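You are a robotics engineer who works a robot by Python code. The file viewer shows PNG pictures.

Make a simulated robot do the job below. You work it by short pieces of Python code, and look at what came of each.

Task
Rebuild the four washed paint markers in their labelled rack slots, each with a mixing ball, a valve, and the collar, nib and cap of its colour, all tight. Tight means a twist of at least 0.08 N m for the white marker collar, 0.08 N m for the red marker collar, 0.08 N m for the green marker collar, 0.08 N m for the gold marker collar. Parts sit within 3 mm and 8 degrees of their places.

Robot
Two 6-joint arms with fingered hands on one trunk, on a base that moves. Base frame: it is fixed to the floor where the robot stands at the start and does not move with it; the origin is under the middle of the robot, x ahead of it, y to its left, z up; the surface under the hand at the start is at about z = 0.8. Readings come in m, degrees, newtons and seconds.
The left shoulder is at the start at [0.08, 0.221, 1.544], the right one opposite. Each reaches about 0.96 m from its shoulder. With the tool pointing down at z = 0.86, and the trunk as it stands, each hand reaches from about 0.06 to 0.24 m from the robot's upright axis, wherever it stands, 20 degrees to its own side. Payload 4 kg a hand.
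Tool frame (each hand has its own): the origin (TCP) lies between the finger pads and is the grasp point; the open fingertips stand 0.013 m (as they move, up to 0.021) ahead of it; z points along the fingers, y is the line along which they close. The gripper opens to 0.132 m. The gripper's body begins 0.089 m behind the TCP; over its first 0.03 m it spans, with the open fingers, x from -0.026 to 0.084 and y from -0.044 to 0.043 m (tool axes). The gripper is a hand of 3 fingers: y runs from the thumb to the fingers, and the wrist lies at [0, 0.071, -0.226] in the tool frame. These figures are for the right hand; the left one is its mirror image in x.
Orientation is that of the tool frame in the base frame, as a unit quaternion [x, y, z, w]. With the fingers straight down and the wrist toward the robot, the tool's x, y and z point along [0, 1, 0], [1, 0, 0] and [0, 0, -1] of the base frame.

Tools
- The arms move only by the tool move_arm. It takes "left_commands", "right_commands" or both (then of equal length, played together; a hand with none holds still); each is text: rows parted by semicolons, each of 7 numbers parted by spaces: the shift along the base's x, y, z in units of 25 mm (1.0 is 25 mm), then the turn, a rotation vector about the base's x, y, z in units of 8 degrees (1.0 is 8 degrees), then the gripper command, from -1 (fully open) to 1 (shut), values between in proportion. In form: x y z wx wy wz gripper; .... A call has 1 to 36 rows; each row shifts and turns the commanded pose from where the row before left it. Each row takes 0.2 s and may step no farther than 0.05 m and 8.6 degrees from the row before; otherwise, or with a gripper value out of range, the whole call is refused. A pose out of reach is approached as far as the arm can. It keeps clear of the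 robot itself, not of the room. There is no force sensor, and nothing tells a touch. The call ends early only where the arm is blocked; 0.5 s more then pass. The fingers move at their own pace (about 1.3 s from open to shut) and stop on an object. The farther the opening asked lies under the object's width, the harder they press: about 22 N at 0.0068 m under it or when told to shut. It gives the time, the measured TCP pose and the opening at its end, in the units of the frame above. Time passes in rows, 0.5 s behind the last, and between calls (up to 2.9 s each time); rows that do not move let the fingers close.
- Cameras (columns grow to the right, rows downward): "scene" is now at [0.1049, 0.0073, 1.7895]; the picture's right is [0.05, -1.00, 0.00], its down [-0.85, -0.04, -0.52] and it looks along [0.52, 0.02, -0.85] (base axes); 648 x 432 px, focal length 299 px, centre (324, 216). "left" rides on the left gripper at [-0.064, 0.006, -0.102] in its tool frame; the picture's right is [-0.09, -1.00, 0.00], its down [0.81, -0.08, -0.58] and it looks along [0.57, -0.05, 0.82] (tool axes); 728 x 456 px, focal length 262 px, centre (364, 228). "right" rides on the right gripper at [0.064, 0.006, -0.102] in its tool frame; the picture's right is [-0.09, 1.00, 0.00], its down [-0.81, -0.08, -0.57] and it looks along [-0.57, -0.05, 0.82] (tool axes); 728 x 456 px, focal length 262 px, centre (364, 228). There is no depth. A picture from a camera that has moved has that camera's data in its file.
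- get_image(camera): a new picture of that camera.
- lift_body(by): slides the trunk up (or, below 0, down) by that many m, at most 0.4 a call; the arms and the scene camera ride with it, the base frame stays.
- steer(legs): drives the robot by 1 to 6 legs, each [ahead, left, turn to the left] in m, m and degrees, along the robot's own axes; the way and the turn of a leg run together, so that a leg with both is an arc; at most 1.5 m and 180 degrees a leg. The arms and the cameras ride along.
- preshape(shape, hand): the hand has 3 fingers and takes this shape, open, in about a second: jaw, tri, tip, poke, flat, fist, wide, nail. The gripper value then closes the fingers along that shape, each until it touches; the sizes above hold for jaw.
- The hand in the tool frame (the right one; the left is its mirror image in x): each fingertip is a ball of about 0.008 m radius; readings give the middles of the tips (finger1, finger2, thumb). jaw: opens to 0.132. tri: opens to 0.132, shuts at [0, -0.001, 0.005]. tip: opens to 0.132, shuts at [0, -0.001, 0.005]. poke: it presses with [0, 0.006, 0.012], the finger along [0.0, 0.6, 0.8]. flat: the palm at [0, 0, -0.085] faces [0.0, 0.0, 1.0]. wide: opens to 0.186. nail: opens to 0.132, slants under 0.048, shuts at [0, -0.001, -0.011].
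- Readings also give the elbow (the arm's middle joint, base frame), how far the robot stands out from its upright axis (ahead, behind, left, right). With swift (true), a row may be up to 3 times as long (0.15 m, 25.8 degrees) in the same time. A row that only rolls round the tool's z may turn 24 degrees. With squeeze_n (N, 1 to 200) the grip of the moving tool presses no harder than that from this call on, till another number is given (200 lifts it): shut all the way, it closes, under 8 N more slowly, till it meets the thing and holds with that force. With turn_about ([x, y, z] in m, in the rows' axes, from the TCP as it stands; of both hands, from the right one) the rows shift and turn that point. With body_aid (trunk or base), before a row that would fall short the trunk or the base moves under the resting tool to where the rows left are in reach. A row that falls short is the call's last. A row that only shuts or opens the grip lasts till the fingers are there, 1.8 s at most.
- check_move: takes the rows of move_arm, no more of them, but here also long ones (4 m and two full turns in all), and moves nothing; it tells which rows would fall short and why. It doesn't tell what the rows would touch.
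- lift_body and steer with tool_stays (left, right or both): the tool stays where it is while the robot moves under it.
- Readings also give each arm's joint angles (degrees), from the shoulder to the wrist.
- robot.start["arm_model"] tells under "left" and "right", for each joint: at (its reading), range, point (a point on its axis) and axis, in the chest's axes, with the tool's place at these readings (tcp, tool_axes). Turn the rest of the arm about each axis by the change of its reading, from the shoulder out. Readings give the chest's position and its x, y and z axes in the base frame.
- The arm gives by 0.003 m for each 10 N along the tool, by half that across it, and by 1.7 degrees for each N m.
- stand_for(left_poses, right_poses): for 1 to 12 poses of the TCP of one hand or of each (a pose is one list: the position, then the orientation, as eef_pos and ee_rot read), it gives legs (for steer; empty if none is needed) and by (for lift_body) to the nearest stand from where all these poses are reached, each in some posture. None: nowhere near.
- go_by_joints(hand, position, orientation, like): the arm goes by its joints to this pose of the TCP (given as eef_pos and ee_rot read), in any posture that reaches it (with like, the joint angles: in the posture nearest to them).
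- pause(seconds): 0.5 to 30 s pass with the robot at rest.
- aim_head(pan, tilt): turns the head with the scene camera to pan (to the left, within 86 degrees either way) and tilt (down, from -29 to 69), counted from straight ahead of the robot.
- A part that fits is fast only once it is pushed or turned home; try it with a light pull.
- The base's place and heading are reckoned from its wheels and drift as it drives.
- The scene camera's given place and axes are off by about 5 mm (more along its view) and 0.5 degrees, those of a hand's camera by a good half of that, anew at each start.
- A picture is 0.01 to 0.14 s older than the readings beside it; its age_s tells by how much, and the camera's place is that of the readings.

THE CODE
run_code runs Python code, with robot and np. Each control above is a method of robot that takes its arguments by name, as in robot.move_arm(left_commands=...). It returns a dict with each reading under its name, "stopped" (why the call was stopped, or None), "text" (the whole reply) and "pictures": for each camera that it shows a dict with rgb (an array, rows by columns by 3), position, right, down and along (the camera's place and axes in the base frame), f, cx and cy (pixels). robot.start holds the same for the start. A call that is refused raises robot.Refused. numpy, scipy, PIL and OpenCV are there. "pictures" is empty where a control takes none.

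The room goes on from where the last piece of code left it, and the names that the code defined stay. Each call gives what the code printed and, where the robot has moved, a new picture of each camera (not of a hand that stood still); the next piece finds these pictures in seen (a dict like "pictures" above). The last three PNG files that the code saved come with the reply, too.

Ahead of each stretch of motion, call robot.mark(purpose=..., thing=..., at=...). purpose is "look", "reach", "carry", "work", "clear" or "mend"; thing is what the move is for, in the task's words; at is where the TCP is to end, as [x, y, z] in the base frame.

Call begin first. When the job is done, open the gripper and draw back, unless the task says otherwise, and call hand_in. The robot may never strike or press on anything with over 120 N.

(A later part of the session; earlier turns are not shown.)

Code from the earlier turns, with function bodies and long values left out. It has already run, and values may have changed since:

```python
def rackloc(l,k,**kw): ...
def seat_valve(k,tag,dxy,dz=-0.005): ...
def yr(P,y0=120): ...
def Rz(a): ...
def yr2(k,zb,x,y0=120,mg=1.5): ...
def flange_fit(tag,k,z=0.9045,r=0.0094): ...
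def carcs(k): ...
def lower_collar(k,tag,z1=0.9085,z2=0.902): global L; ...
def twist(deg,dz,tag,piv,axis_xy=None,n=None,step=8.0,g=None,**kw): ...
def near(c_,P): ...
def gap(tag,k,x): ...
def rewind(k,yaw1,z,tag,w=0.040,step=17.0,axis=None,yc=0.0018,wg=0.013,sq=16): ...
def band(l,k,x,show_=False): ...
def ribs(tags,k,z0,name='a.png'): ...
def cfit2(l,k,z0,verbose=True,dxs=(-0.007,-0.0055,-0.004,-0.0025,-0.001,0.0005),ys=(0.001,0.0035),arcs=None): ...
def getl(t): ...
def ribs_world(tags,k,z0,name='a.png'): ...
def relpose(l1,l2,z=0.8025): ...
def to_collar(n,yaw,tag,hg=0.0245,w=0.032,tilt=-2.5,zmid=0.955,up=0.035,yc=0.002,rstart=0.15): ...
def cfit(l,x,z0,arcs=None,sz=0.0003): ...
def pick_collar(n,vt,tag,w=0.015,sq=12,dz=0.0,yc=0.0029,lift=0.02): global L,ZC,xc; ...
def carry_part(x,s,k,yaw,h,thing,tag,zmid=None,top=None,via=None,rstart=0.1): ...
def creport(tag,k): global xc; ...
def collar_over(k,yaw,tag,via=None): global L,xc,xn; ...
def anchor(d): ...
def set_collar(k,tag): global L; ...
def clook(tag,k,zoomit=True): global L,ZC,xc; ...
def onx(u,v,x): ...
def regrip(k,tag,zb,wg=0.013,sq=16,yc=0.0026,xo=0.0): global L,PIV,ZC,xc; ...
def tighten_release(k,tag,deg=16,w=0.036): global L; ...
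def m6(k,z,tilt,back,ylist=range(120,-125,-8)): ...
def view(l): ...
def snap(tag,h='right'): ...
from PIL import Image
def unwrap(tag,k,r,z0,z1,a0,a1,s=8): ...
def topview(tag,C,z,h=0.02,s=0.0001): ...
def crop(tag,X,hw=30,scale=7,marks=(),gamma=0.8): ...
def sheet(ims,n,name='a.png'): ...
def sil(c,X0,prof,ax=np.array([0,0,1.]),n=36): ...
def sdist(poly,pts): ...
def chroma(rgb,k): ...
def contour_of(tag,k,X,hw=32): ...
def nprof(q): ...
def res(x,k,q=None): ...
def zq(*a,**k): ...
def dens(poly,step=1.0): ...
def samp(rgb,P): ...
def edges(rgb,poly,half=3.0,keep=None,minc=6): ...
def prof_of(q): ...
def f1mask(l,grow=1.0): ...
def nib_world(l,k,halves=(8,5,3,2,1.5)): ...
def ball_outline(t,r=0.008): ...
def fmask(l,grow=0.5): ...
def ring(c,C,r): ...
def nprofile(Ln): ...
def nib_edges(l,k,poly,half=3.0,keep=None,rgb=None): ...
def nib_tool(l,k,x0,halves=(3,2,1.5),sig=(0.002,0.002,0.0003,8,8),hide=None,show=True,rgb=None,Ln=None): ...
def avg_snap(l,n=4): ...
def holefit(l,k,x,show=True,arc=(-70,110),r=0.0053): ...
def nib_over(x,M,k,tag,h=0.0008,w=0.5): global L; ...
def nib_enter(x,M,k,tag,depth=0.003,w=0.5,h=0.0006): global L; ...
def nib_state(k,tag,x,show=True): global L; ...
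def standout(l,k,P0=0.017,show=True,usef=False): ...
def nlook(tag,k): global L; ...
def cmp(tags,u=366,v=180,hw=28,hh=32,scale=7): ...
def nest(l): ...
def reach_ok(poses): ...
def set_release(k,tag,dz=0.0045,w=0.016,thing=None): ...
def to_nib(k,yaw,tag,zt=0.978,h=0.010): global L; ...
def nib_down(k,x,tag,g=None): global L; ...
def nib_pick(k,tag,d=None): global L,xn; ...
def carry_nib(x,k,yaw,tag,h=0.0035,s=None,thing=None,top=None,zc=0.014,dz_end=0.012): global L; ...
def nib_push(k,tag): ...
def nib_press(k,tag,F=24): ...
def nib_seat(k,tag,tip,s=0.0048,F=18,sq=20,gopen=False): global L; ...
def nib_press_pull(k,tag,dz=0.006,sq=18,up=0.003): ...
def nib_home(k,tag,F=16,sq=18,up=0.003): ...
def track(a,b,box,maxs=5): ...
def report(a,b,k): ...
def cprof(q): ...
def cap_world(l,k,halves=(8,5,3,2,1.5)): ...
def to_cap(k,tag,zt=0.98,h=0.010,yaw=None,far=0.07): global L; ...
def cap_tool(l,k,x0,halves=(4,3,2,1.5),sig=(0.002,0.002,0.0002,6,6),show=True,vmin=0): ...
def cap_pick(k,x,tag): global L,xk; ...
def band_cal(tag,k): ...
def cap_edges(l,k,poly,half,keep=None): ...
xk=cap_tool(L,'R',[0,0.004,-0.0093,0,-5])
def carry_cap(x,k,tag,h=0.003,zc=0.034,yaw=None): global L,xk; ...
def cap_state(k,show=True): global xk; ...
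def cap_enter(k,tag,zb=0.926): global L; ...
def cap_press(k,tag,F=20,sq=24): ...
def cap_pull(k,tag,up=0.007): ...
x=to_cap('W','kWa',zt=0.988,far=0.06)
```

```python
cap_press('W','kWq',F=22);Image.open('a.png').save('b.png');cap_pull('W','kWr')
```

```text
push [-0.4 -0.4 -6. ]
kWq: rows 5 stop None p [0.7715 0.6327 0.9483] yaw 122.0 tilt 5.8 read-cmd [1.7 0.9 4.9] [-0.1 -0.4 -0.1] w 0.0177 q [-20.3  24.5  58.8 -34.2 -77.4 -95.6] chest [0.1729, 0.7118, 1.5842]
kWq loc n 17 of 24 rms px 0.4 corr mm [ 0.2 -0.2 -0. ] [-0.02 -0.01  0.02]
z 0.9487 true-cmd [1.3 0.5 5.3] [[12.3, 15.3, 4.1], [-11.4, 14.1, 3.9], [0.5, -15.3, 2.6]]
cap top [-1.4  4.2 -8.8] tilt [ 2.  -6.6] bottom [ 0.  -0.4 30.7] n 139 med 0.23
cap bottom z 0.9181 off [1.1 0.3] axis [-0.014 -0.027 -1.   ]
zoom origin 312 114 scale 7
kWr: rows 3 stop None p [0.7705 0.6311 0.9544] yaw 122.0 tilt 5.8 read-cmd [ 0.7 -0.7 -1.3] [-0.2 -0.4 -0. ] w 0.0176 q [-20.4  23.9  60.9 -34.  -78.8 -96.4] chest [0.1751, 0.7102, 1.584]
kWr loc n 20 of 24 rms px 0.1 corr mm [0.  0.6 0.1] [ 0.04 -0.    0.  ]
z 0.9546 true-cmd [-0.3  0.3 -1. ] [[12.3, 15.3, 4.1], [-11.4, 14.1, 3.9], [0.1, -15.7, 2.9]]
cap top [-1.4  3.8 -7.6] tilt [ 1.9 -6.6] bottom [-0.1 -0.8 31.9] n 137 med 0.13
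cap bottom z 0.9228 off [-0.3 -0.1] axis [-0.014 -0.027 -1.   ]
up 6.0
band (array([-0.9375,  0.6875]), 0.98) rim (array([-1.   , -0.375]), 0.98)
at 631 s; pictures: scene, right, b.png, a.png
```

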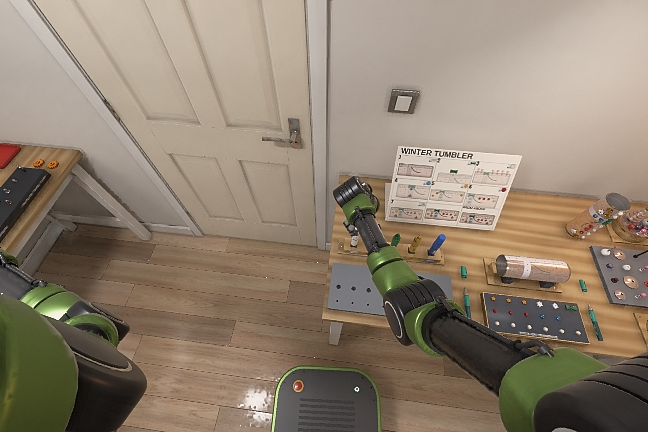

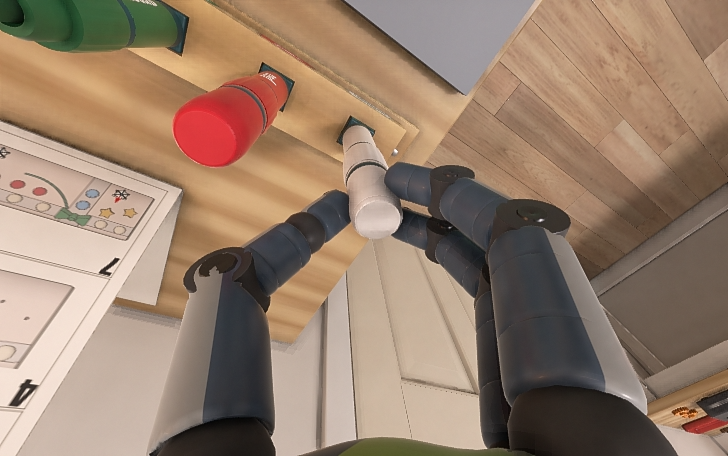

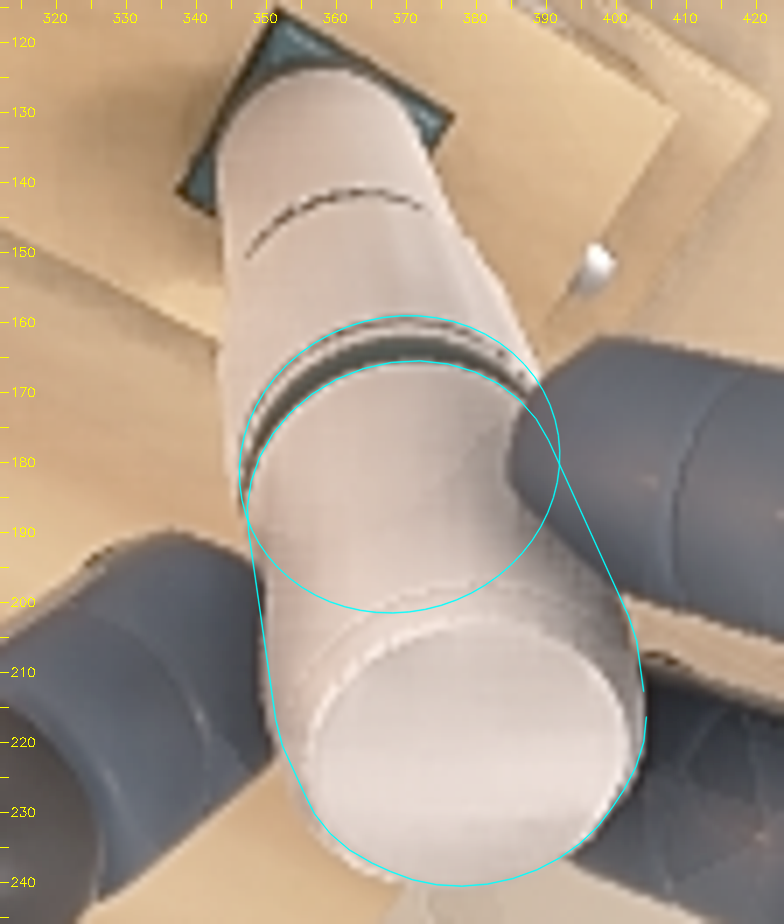

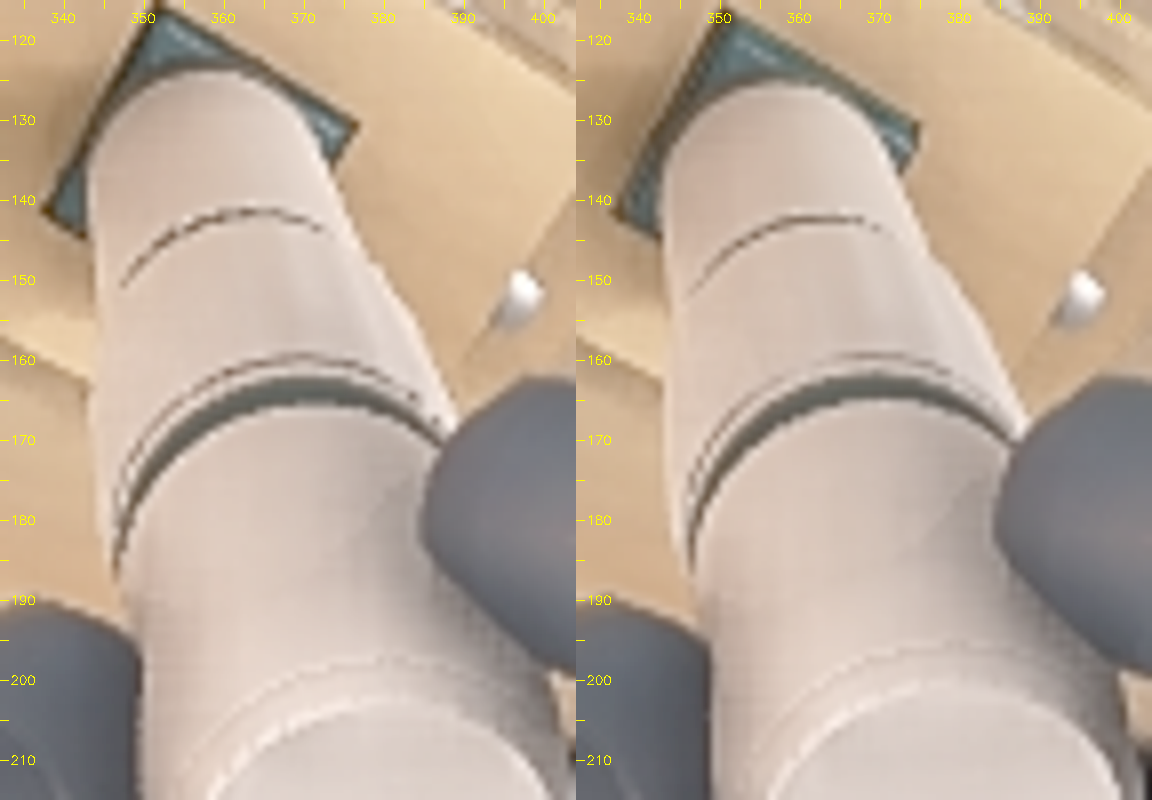

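```python
CTILT=-5.0
set_release('W','kWs',dz=0.0062,w=0.033,thing='white cap');L=snap('kWs');rackloc(L,'W')
x=to_cap('G','kGa',zt=0.99,far=0.075)
```

```text
kWs: rows 3 stop None p [0.7703 0.6313 0.9486] yaw 122.0 tilt 5.9 read-cmd [ 0.5 -0.5 -0.9] [-0.1 -0.2 -0. ] w 0.0316 q [-20.3  24.2  59.4 -34.1 -77.8 -95.9] chest [0.175, 0.7103, 1.5841]
kWs loc n 19 of 24 rms px 0.11 corr mm [ 0.3 -0.6  0.2] [-0.04 -0.02  0.  ]
kGa: rows 12 stop None p [0.6493 0.519  0.8561] yaw 121.9 tilt 5.0 read-cmd [ 0.4 -1.2 -0.5] [-0.   0.1 -0.1] w 0.0328 q [-11.3   2.8  72.6 -35.8 -66.3 -98.5] chest [0.1746, 0.7098, 1.5841]
['h1', 'h2', 'h3', 'w2', 'w3', 'w4']
kGa loc 6 rms px 0.12 corr [-0.1  0.1 -0.4] [ 0.01 -0.02 -0.05] true-cmd [-0.3 -0.9 -0.4]
cap G [0.6468 0.5222 0.8555] n 192 med 0.25
true-cmd [-0.3 -0.9 -0.4] [[11.9, 25.9, 6.4], [-12.5, 25.0, 5.9], [0.5, -25.3, 5.0]] top in tool [-0.   3.3  0.9]
zoom origin 312 139 scale 8
at 636 s; pictures: scene, right, a.png
```

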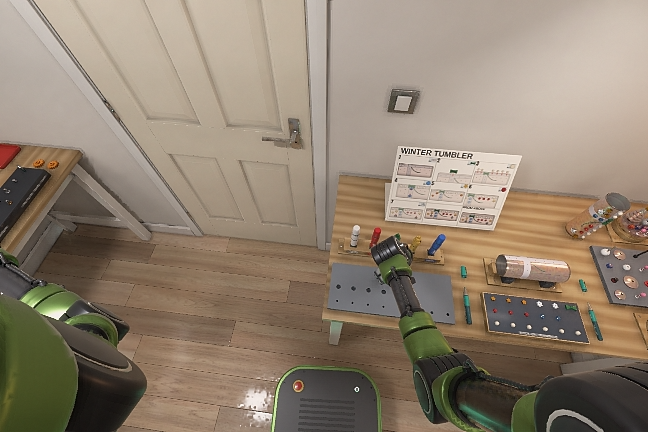

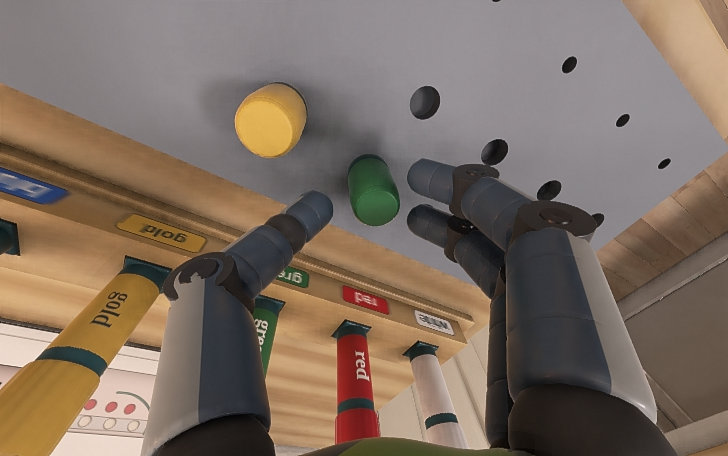

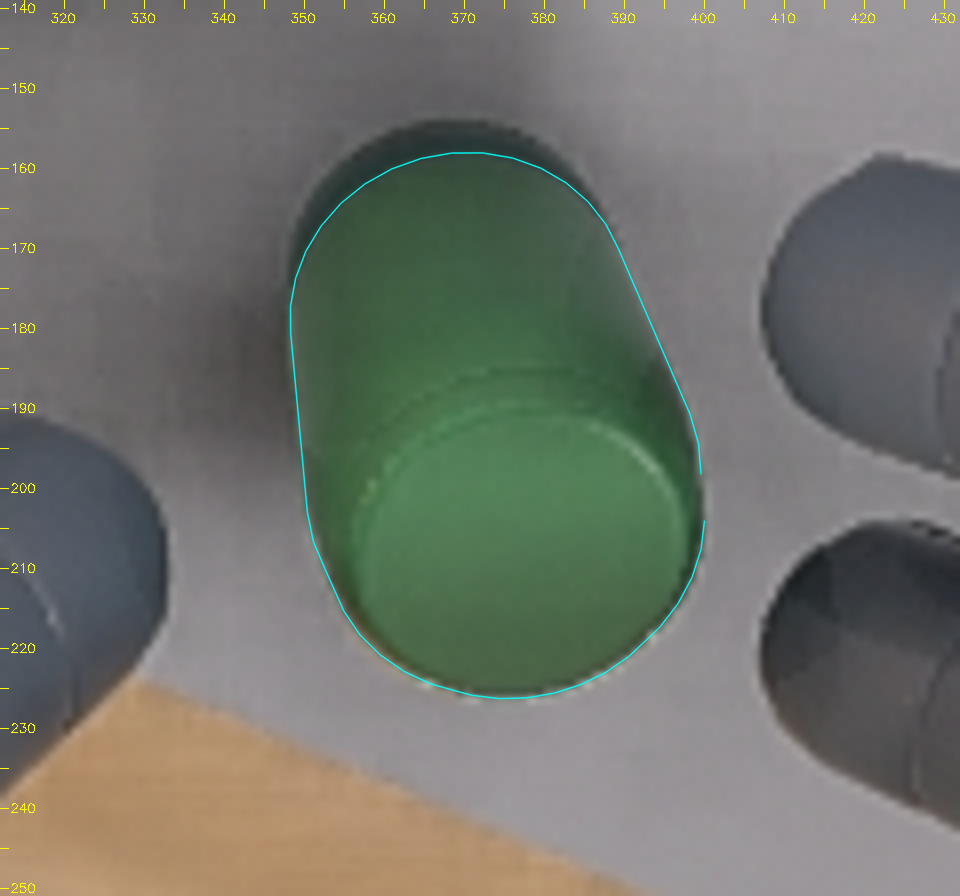

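```python
cap_pick('G',x,'kG')
```

```text
shift [-0.1  0.1 -9.8]
kGc: rows 5 stop None p [0.6488 0.5188 0.8456] yaw 121.9 tilt 5.0 read-cmd [-0.  -1.5 -1.2] [-0.   0.1 -0.1] w 0.0187 q [-11.3   3.4  70.  -36.3 -64.7 -97.3] chest [0.174, 0.7103, 1.5852]
['h1', 'h2', 'h3', 'w1', 'w2', 'w3', 'w4']
kGc loc 7 rms px 0.1 corr [0.5 0.1 0.2] [ 0.06 -0.02 -0.05] true-cmd [-0.5 -1.2 -1.3]
top in tool [-0.4  4.2 -9.7] [[12.2, 14.7, 3.1], [-12.0, 14.7, 4.5], [-0.3, -16.4, 3.2]]
kGd: rows 3 stop None p [0.6484 0.5178 0.8662] yaw 122.0 tilt 5.0 read-cmd [-0.4 -2.5 -0.6] [ 0.  0. -0.] w 0.0187 q [-11.3   2.2  74.9 -35.4 -67.7 -99.6] chest [0.1739, 0.7103, 1.5852]
['h1', 'h2', 'h3', 'w1', 'w2', 'w3', 'w4']
kGd loc 7 rms px 0.12 corr [ 0.5  0.3 -0.3] [ 0.03 -0.04 -0.02] true-cmd [-0.8 -1.  -1.4]
[[12.2, 14.7, 3.1], [-12.0, 14.7, 4.5], [-0.3, -16.4, 3.2]]
cap top [-0.7  3.1 -9.8] tilt [ 0.4 -5.7] bottom [-0.4 -0.9 29.8] n 143 med 0.18
zoom origin 320 141 scale 8
at 639 s; pictures: scene, right, a.png
```

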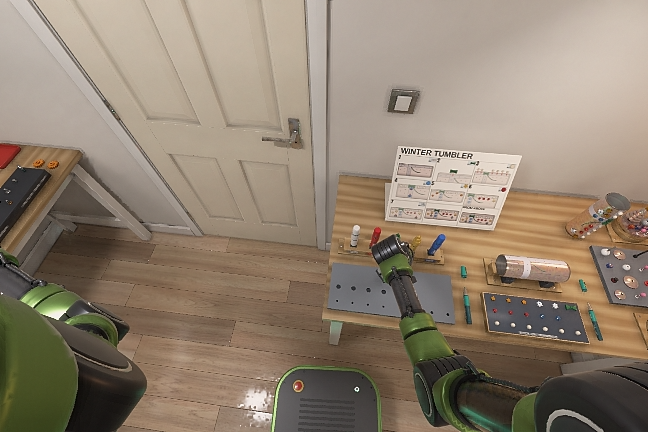

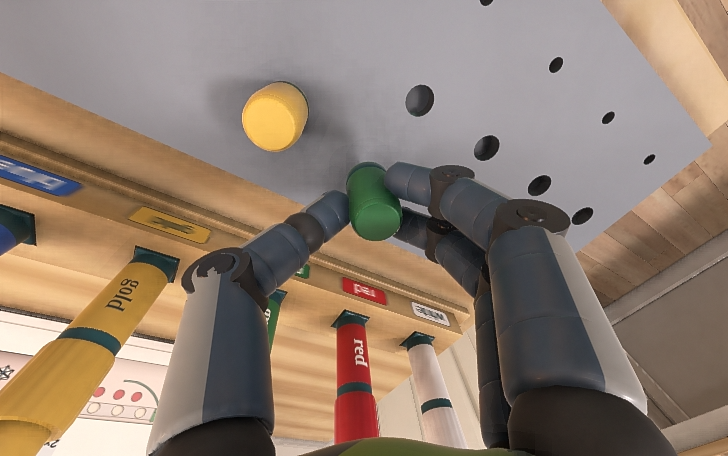

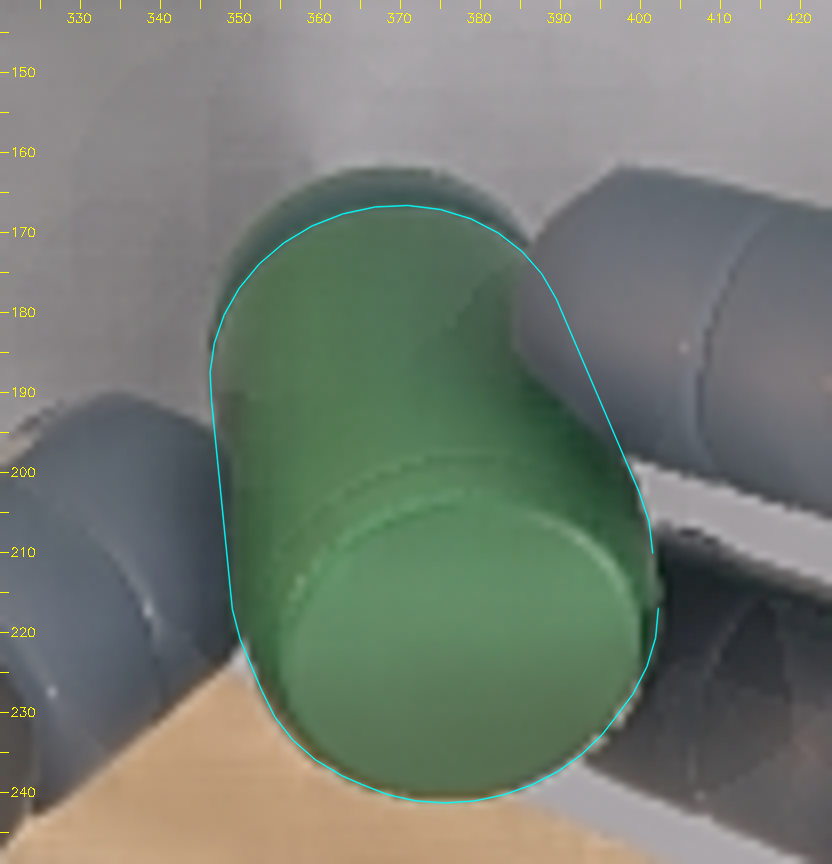

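```python
carry_cap(xk,'G','kGe')
```

```text
kGe: rows 12 stop None p [0.761  0.4925 0.967 ] yaw 122.1 tilt 5.9 read-cmd [ 1.2 -0.8  0. ] [0.1 0.2 0.1] w 0.0187 q [  -5.2   16.2   74.4  -30.9  -75.5 -112.7] chest [0.1745, 0.7102, 1.5852]
kGe loc n 20 of 24 rms px 0.4 corr mm [ 0.4 -0.1  0.2] [-0.02 -0.03 -0.  ]
true-cmd [ 0.3 -0.1  0.3] [[12.2, 14.7, 3.1], [-12.0, 14.7, 4.5], [-0.3, -16.4, 3.2]]
cap top [-0.8  3.  -9.8] tilt [ 0.4 -5.6] bottom [-0.5 -0.9 29.8] n 145 med 0.19
cap bottom z 0.9375 off [0.9 0. ] axis [-0.003  0.002 -1.   ]
zoom origin 312 114 scale 7
at 642 s; pictures: scene, right, a.png
```

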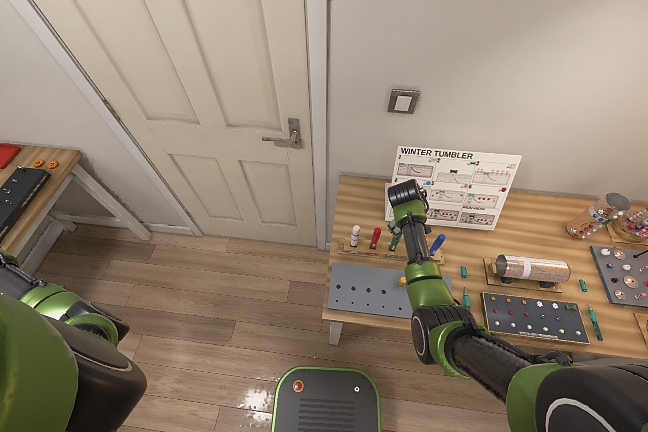

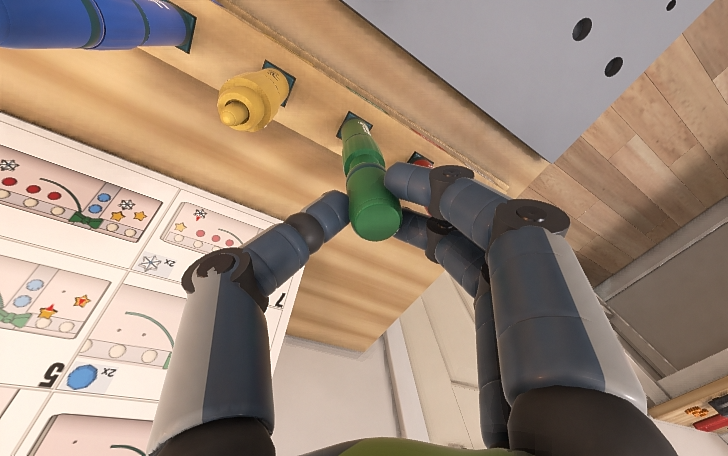

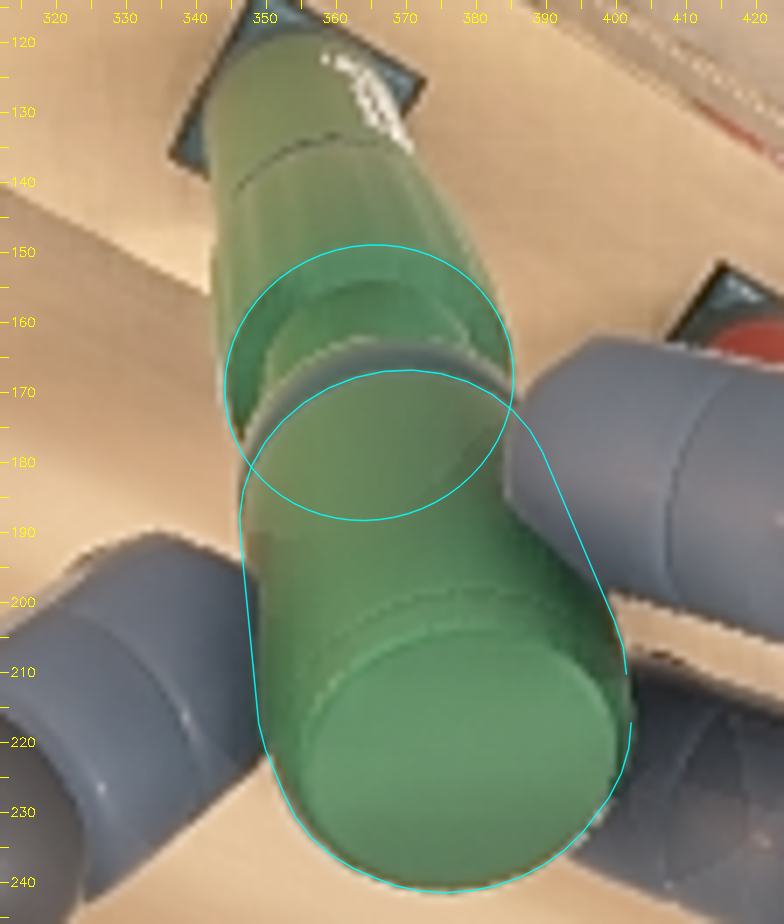

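```python
OFFM=np.array([-0.0002,0,0]);cap_enter('G','kGg')
```

```text
shift [-0.7 -0.  -2.1] [-0.1 -0.2  0. ]
kGg: rows 5 stop None p [0.7596 0.4922 0.9548] yaw 122.0 tilt 5.7 read-cmd [ 0.6 -1.  -0.8] [ 0.2 -0.1 -0.1] w 0.0187 q [  -5.2   15.8   72.9  -31.4  -73.5 -111.4] chest [0.1745, 0.7103, 1.5852]
kGg loc n 21 of 24 rms px 0.56 corr mm [ 0.5 -0.1  0.1] [-0.01 -0.03 -0.  ]
z 0.9554 true-cmd [-0.5 -0.3 -0.2] [[12.2, 14.7, 3.1], [-12.0, 14.7, 4.5], [-0.3, -16.4, 3.2]]
cap top [-0.8  3.  -9.8] tilt [ 0.4 -5.6] bottom [-0.6 -0.9 29.8] n 145 med 0.21
cap bottom z 0.9256 off [-0.3 -0.1] axis [ 0.006  0.004 -1.   ]
zoom origin 312 114 scale 7
at 643 s; pictures: scene, right, a.png
```

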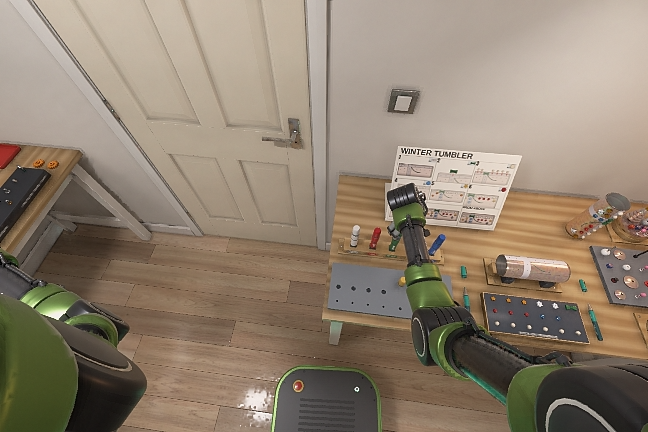

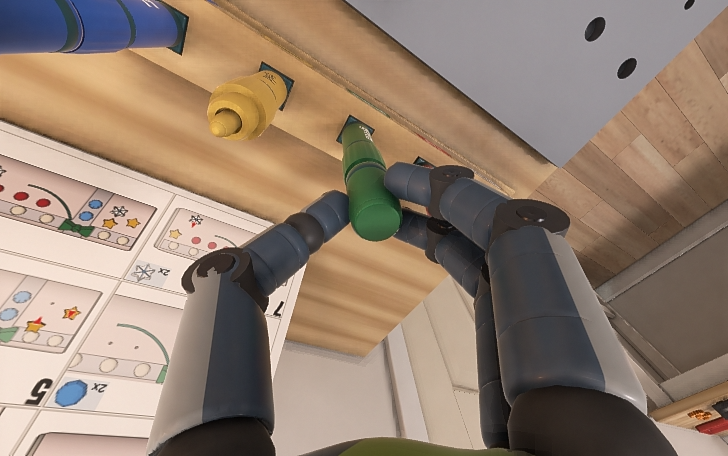

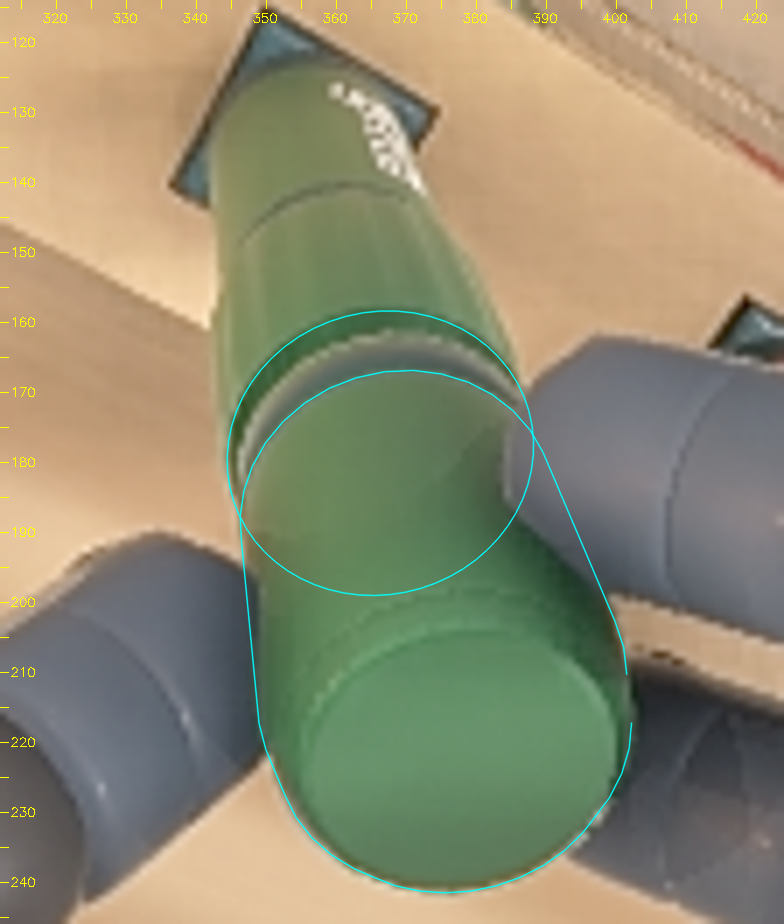

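```python
cap_press('G','kGq',F=22);Image.open('a.png').save('b.png');cap_pull('G','kGr')
```

```text
push [ 0.2  0.1 -5.2]
kGq: rows 5 stop None p [0.7597 0.4929 0.9484] yaw 122.1 tilt 5.7 read-cmd [ 0.5 -0.4  5.4] [ 0.3 -0.3  0. ] w 0.0185 q [  -5.1   16.4   70.7  -31.6  -72.  -110.6] chest [0.1714, 0.7111, 1.5837]
kGq loc n 20 of 24 rms px 0.11 corr mm [0.8 0.  0.1] [ 0.   -0.04  0.02]
z 0.9486 true-cmd [ 0.9 -0.3  5.6] [[12.0, 13.7, 3.1], [-12.0, 14.7, 4.5], [-0.3, -16.4, 3.2]]
cap top [ -0.8   3.2 -11.6] tilt [ 0.8 -5.7] bottom [-0.2 -0.8 28. ] n 143 med 0.14
cap bottom z 0.9207 off [ 1.1 -0.4] axis [ 0.004 -0.003 -1.   ]
zoom origin 312 114 scale 7
kGr: rows 3 stop None p [0.7598 0.4947 0.9554] yaw 121.9 tilt 5.6 read-cmd [ 0.6  1.4 -0.2] [ 0.1 -0.1 -0.2] w 0.0181 q [  -5.4   15.9   72.8  -31.4  -73.5 -111.3] chest [0.1737, 0.7097, 1.5824]
kGr loc n 20 of 24 rms px 0.11 corr mm [ 0.1 -0.2  0. ] [-0.02 -0.   -0.01]
z 0.9552 true-cmd [-0.2  1.  -0.4] [[12.0, 13.7, 3.1], [-12.0, 14.7, 4.5], [-0.3, -16.4, 3.2]]
cap top [ -0.8   3.1 -10.4] tilt [ 0.6 -5.9] bottom [-0.4 -1.  29.2] n 143 med 0.09
cap bottom z 0.9261 off [-0.  1.] axis [ 0.005 -0.005 -1.   ]
up 6.6
band (array([-1.9375,  0.    ]), 0.97) rim (array([-1.25, -0.5 ]), 0.93)
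at 646 s; pictures: scene, b.png, a.png
```

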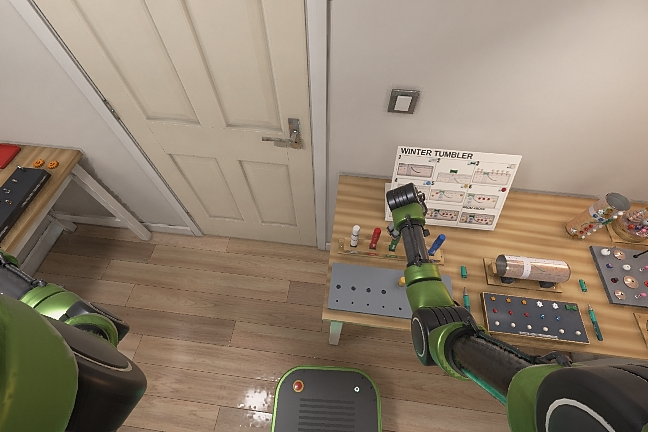

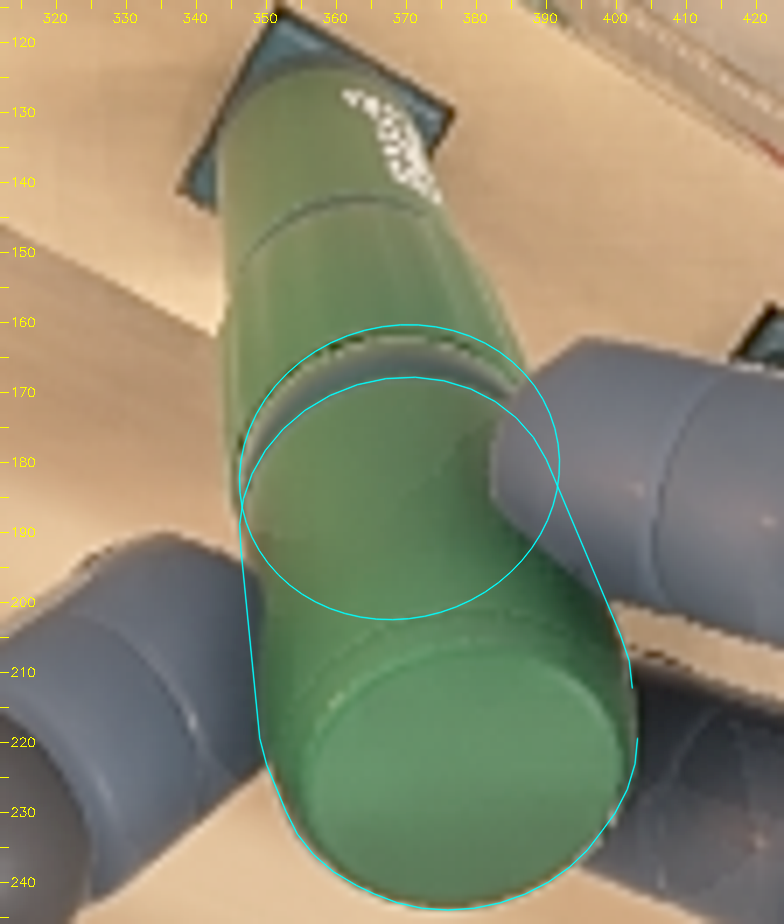

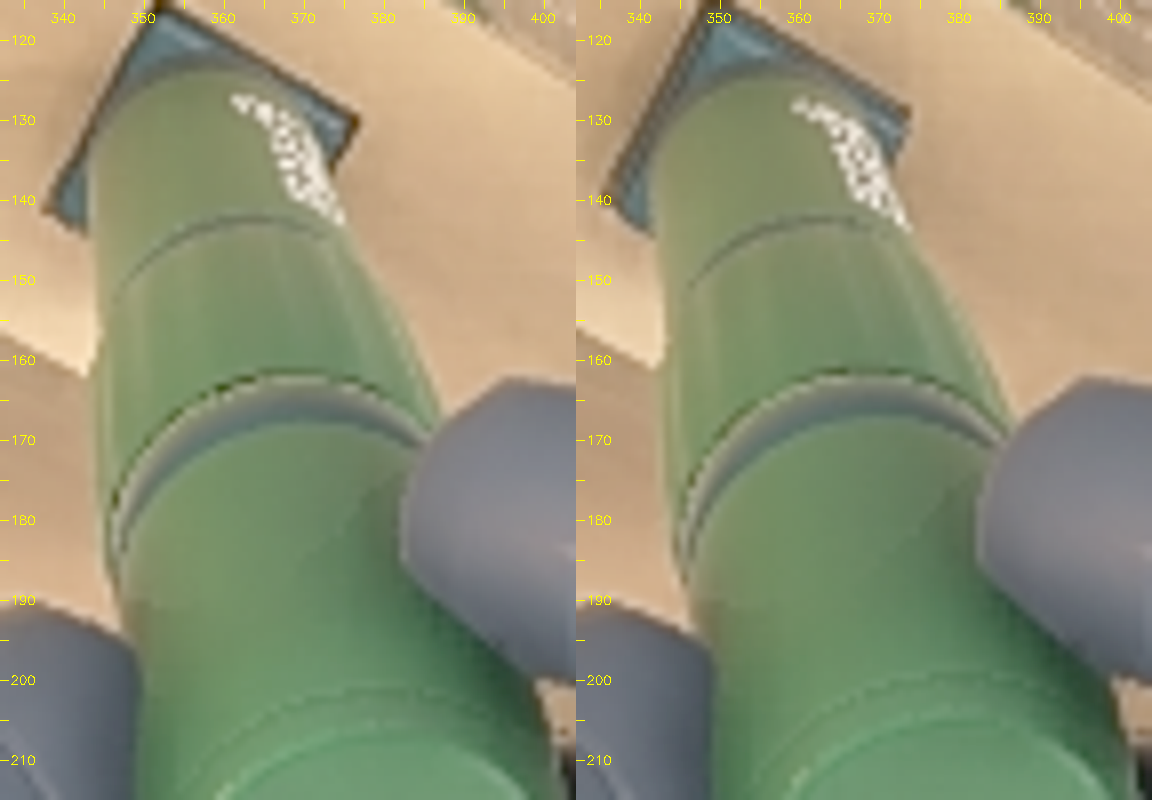

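```python
set_release('G','kGs',dz=0.0066,w=0.032,thing='green cap');L=snap('kGs');rackloc(L,'G')
x=to_cap('Y','kYa',zt=0.988,far=0.06)
```

```text
kGs: rows 3 stop None p [0.76   0.4933 0.9491] yaw 121.9 tilt 5.6 read-cmd [ 0.8 -0.   0.1] [ 0.1 -0.1 -0.2] w 0.0331 q [  -5.3   16.1   71.4  -31.6  -72.6 -110.7] chest [0.1739, 0.7097, 1.5825]
kGs loc n 20 of 24 rms px 0.1 corr mm [0.1 0.8 0.1] [ 0.04 -0.01  0.01]
kYa: rows 10 stop None p [0.6396 0.4667 0.8566] yaw 121.8 tilt 5.1 read-cmd [2.8 0.  0. ] [ 0.1 -0.1 -0.2] w 0.0338 q [  -3.3   -0.3   76.2  -34.5  -61.9 -105.7] chest [0.1733, 0.7095, 1.5825]
['h1', 'h2', 'h3', 'h4', 'w1']
kYa loc 5 rms px 0.13 corr [-0.7 -0.5 -0.4] [-0.   -0.01  0.05] true-cmd [ 0.7 -0.2 -0.2]
cap Y [0.6344 0.4685 0.8555] n 193 med 0.02
true-cmd [ 0.7 -0.2 -0.2] [[12.0, 25.8, 6.1], [-11.6, 25.2, 4.1], [-0.2, -25.6, 4.6]] top in tool [1.6 3.3 1.2]
zoom origin 312 139 scale 8
at 650 s; pictures: scene, right, a.png
```

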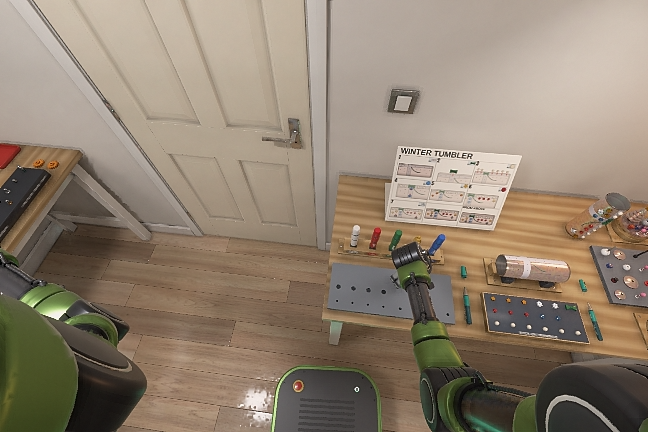

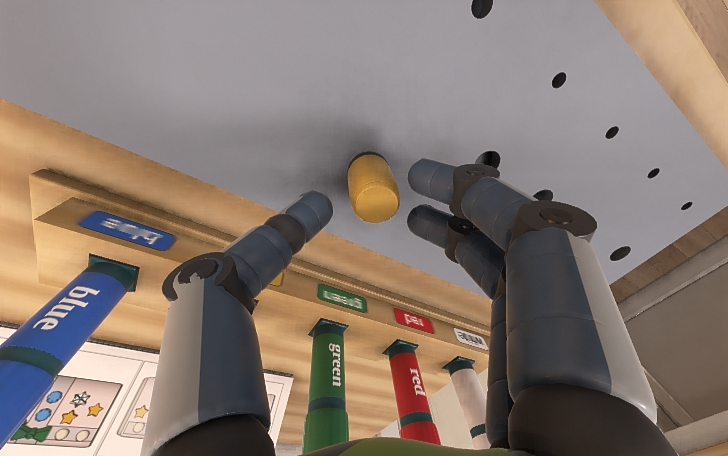

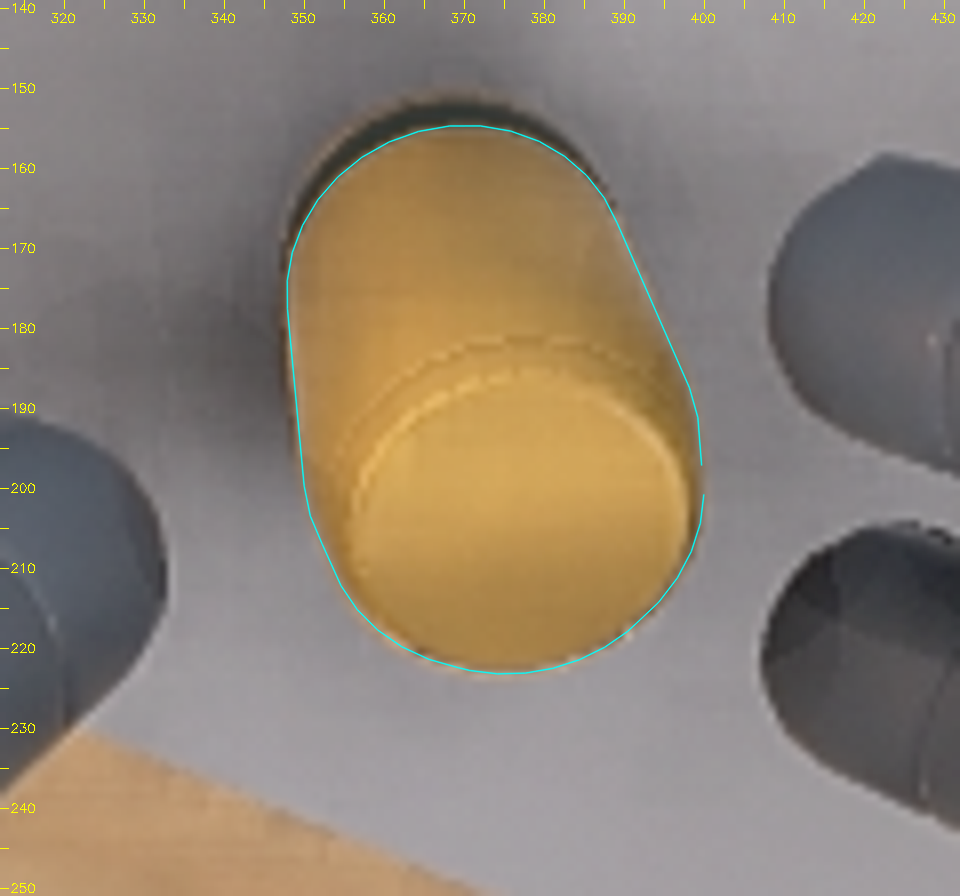

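```python
cap_pick('Y',x,'kY')
```

```text
shift [-1.  -0.4 -9.9]
kYc: rows 5 stop None p [0.638  0.4651 0.8483] yaw 122.0 tilt 5.1 read-cmd [ 2.2 -1.2  1.7] [ 0.2 -0.1 -0. ] w 0.0174 q [  -3.1    0.2   73.9  -35.   -60.3 -104.7] chest [0.1732, 0.7096, 1.5825]
['h1', 'h2', 'h3', 'h4', 'w1', 'w2', 'w4']
kYc loc 7 rms px 0.12 corr [ 0.4 -0.1 -0.9] [-0.01 -0.04 -0.05] true-cmd [ 1.1 -0.8  0.2]
top in tool [ 0.5  4.6 -8.2] [[12.3, 16.3, 4.7], [-12.3, 15.4, 5.9], [0.3, -16.3, 3.0]]
kYd: rows 3 stop None p [0.6369 0.4645 0.8663] yaw 122.0 tilt 5.1 read-cmd [ 1.1 -1.8 -0.3] [ 0.2 -0.1 -0. ] w 0.0173 q [  -3.1   -1.1   78.8  -33.9  -63.3 -107. ] chest [0.1738, 0.7085, 1.5847]
['h1', 'h2', 'h3', 'h4', 'w1', 'w2', 'w3', 'w4', 'nG']
kYd loc 9 rms px 0.12 corr [-0.2  0.  -0.7] [-0.   -0.03 -0.05] true-cmd [-0.3 -1.2 -0.6]
[[12.3, 16.3, 4.7], [-12.3, 15.4, 5.9], [0.3, -16.3, 3.0]]
cap top [-0.7  3.6 -8.3] tilt [ 1.7 -6.3] bottom [ 0.5 -0.7 31.3] n 150 med 0.2
zoom origin 320 141 scale 8
at 653 s; pictures: scene, right, a.png
```

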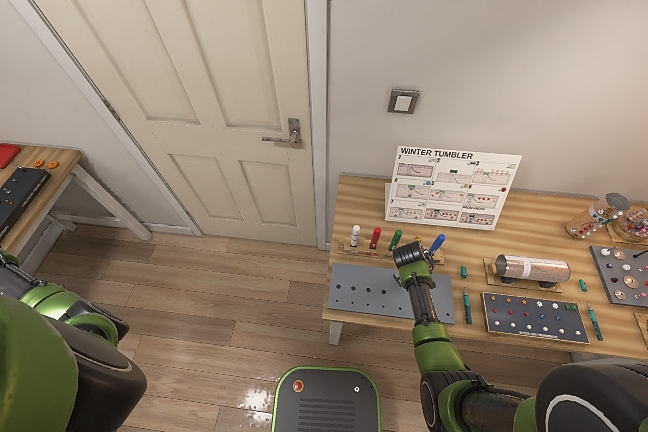

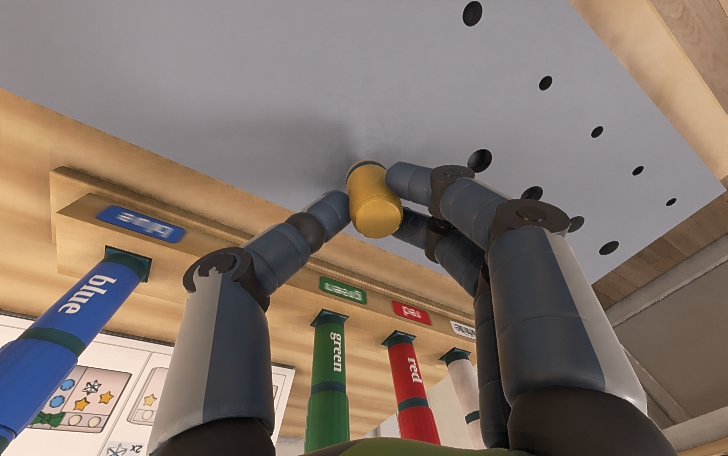

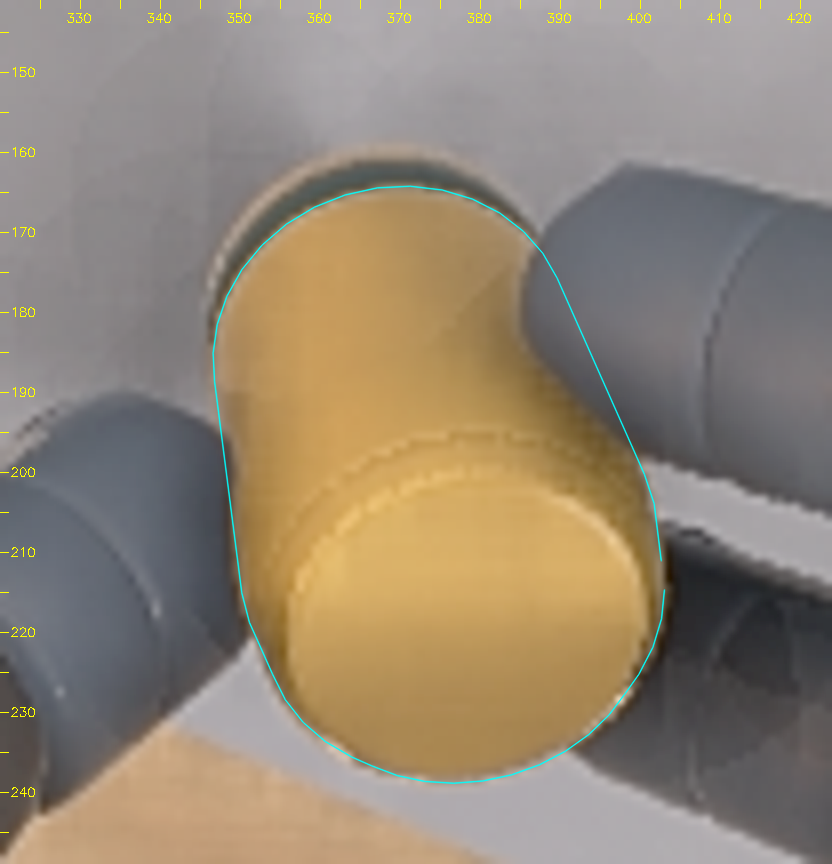

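```python
OFFM=np.array([0.0,-0.0002,-0.0001]);carry_cap(xk,'Y','kYe')
```

```text
kYe: rows 13 stop None p [0.7544 0.4229 0.9676] yaw 122.1 tilt 6.5 read-cmd [-0.  -0.3 -0.7] [-0.   0.1 -0. ] w 0.0173 q [   3.5   14.4   77.1  -27.6  -71.3 -120.7] chest [0.1738, 0.71, 1.5829]
kYe loc n 22 of 24 rms px 0.46 corr mm [ 0.4  0.6 -0.1] [ 0.05 -0.03  0.01]
true-cmd [-0.4  0.9 -0.3] [[12.3, 16.3, 4.7], [-12.3, 15.4, 5.9], [0.3, -16.3, 3.0]]
cap top [-0.7  3.6 -8.3] tilt [ 1.7 -6.3] bottom [ 0.5 -0.7 31.3] n 150 med 0.21
cap bottom z 0.9368 off [-0.5  1. ] axis [-0.002 -0.002 -1.   ]
zoom origin 312 114 scale 7
at 656 s; pictures: scene, right, a.png
```

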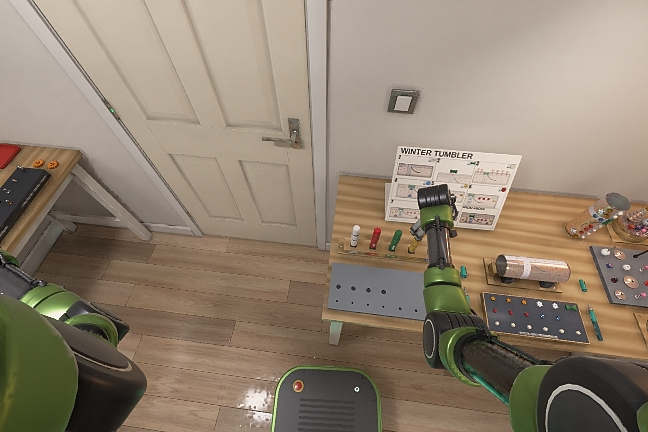

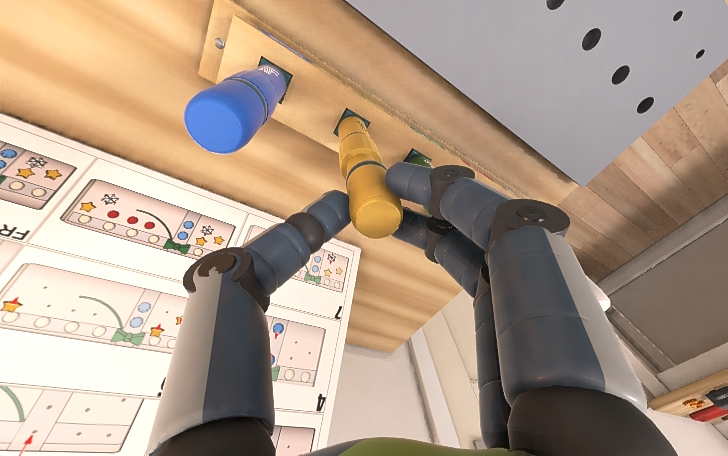

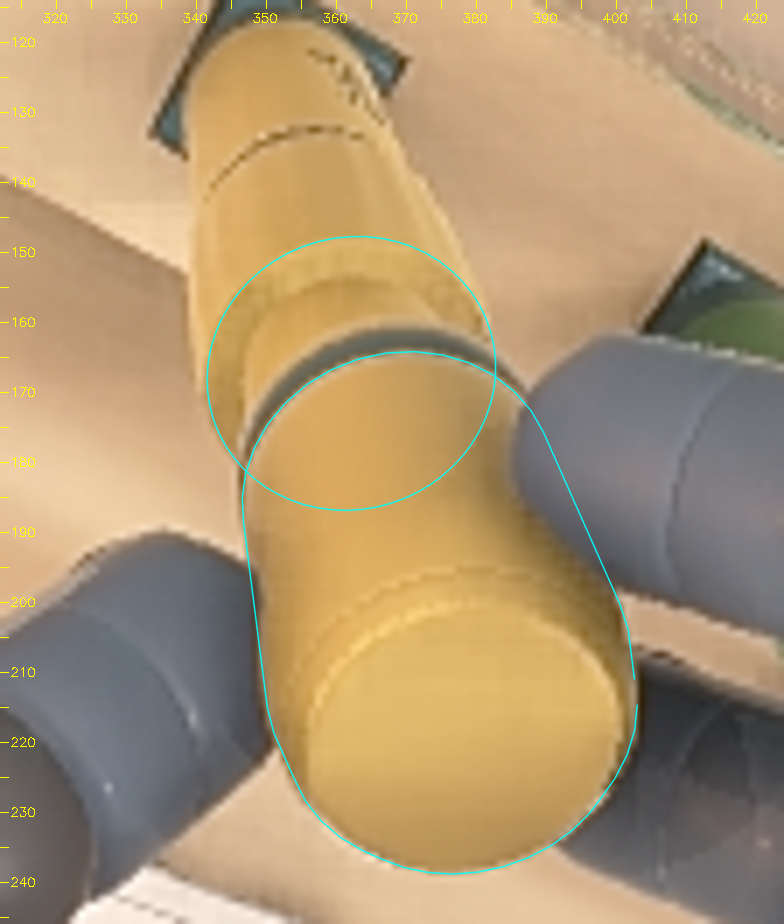

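```python
cap_enter('Y','kYg')
```

```text
shift [ 0.2 -0.5 -1.7] [ 0.1 -0.1  0.1]
kYg: rows 5 stop None p [0.7543 0.4232 0.9588] yaw 122.1 tilt 6.4 read-cmd [-0.4  0.5  1.4] [-0.2  0.2 -0.1] w 0.0173 q [   3.7   14.6   75.   -27.8  -69.5 -119.9] chest [0.1739, 0.71, 1.5829]
kYg loc n 21 of 24 rms px 0.31 corr mm [ 0.1 -0.2  0. ] [-0.02 -0.01  0.01]
z 0.958 true-cmd [-0.4  0.2  0.6] [[12.3, 16.3, 4.7], [-12.3, 15.4, 5.9], [0.3, -16.3, 3.0]]
cap top [-0.7  3.6 -8.3] tilt [ 1.7 -6.3] bottom [ 0.5 -0.7 31.3] n 150 med 0.22
cap bottom z 0.9268 off [-0.2 -0.2] axis [-0.    -0.002 -1.   ]
zoom origin 312 114 scale 7
at 657 s; pictures: scene, right, a.png
```

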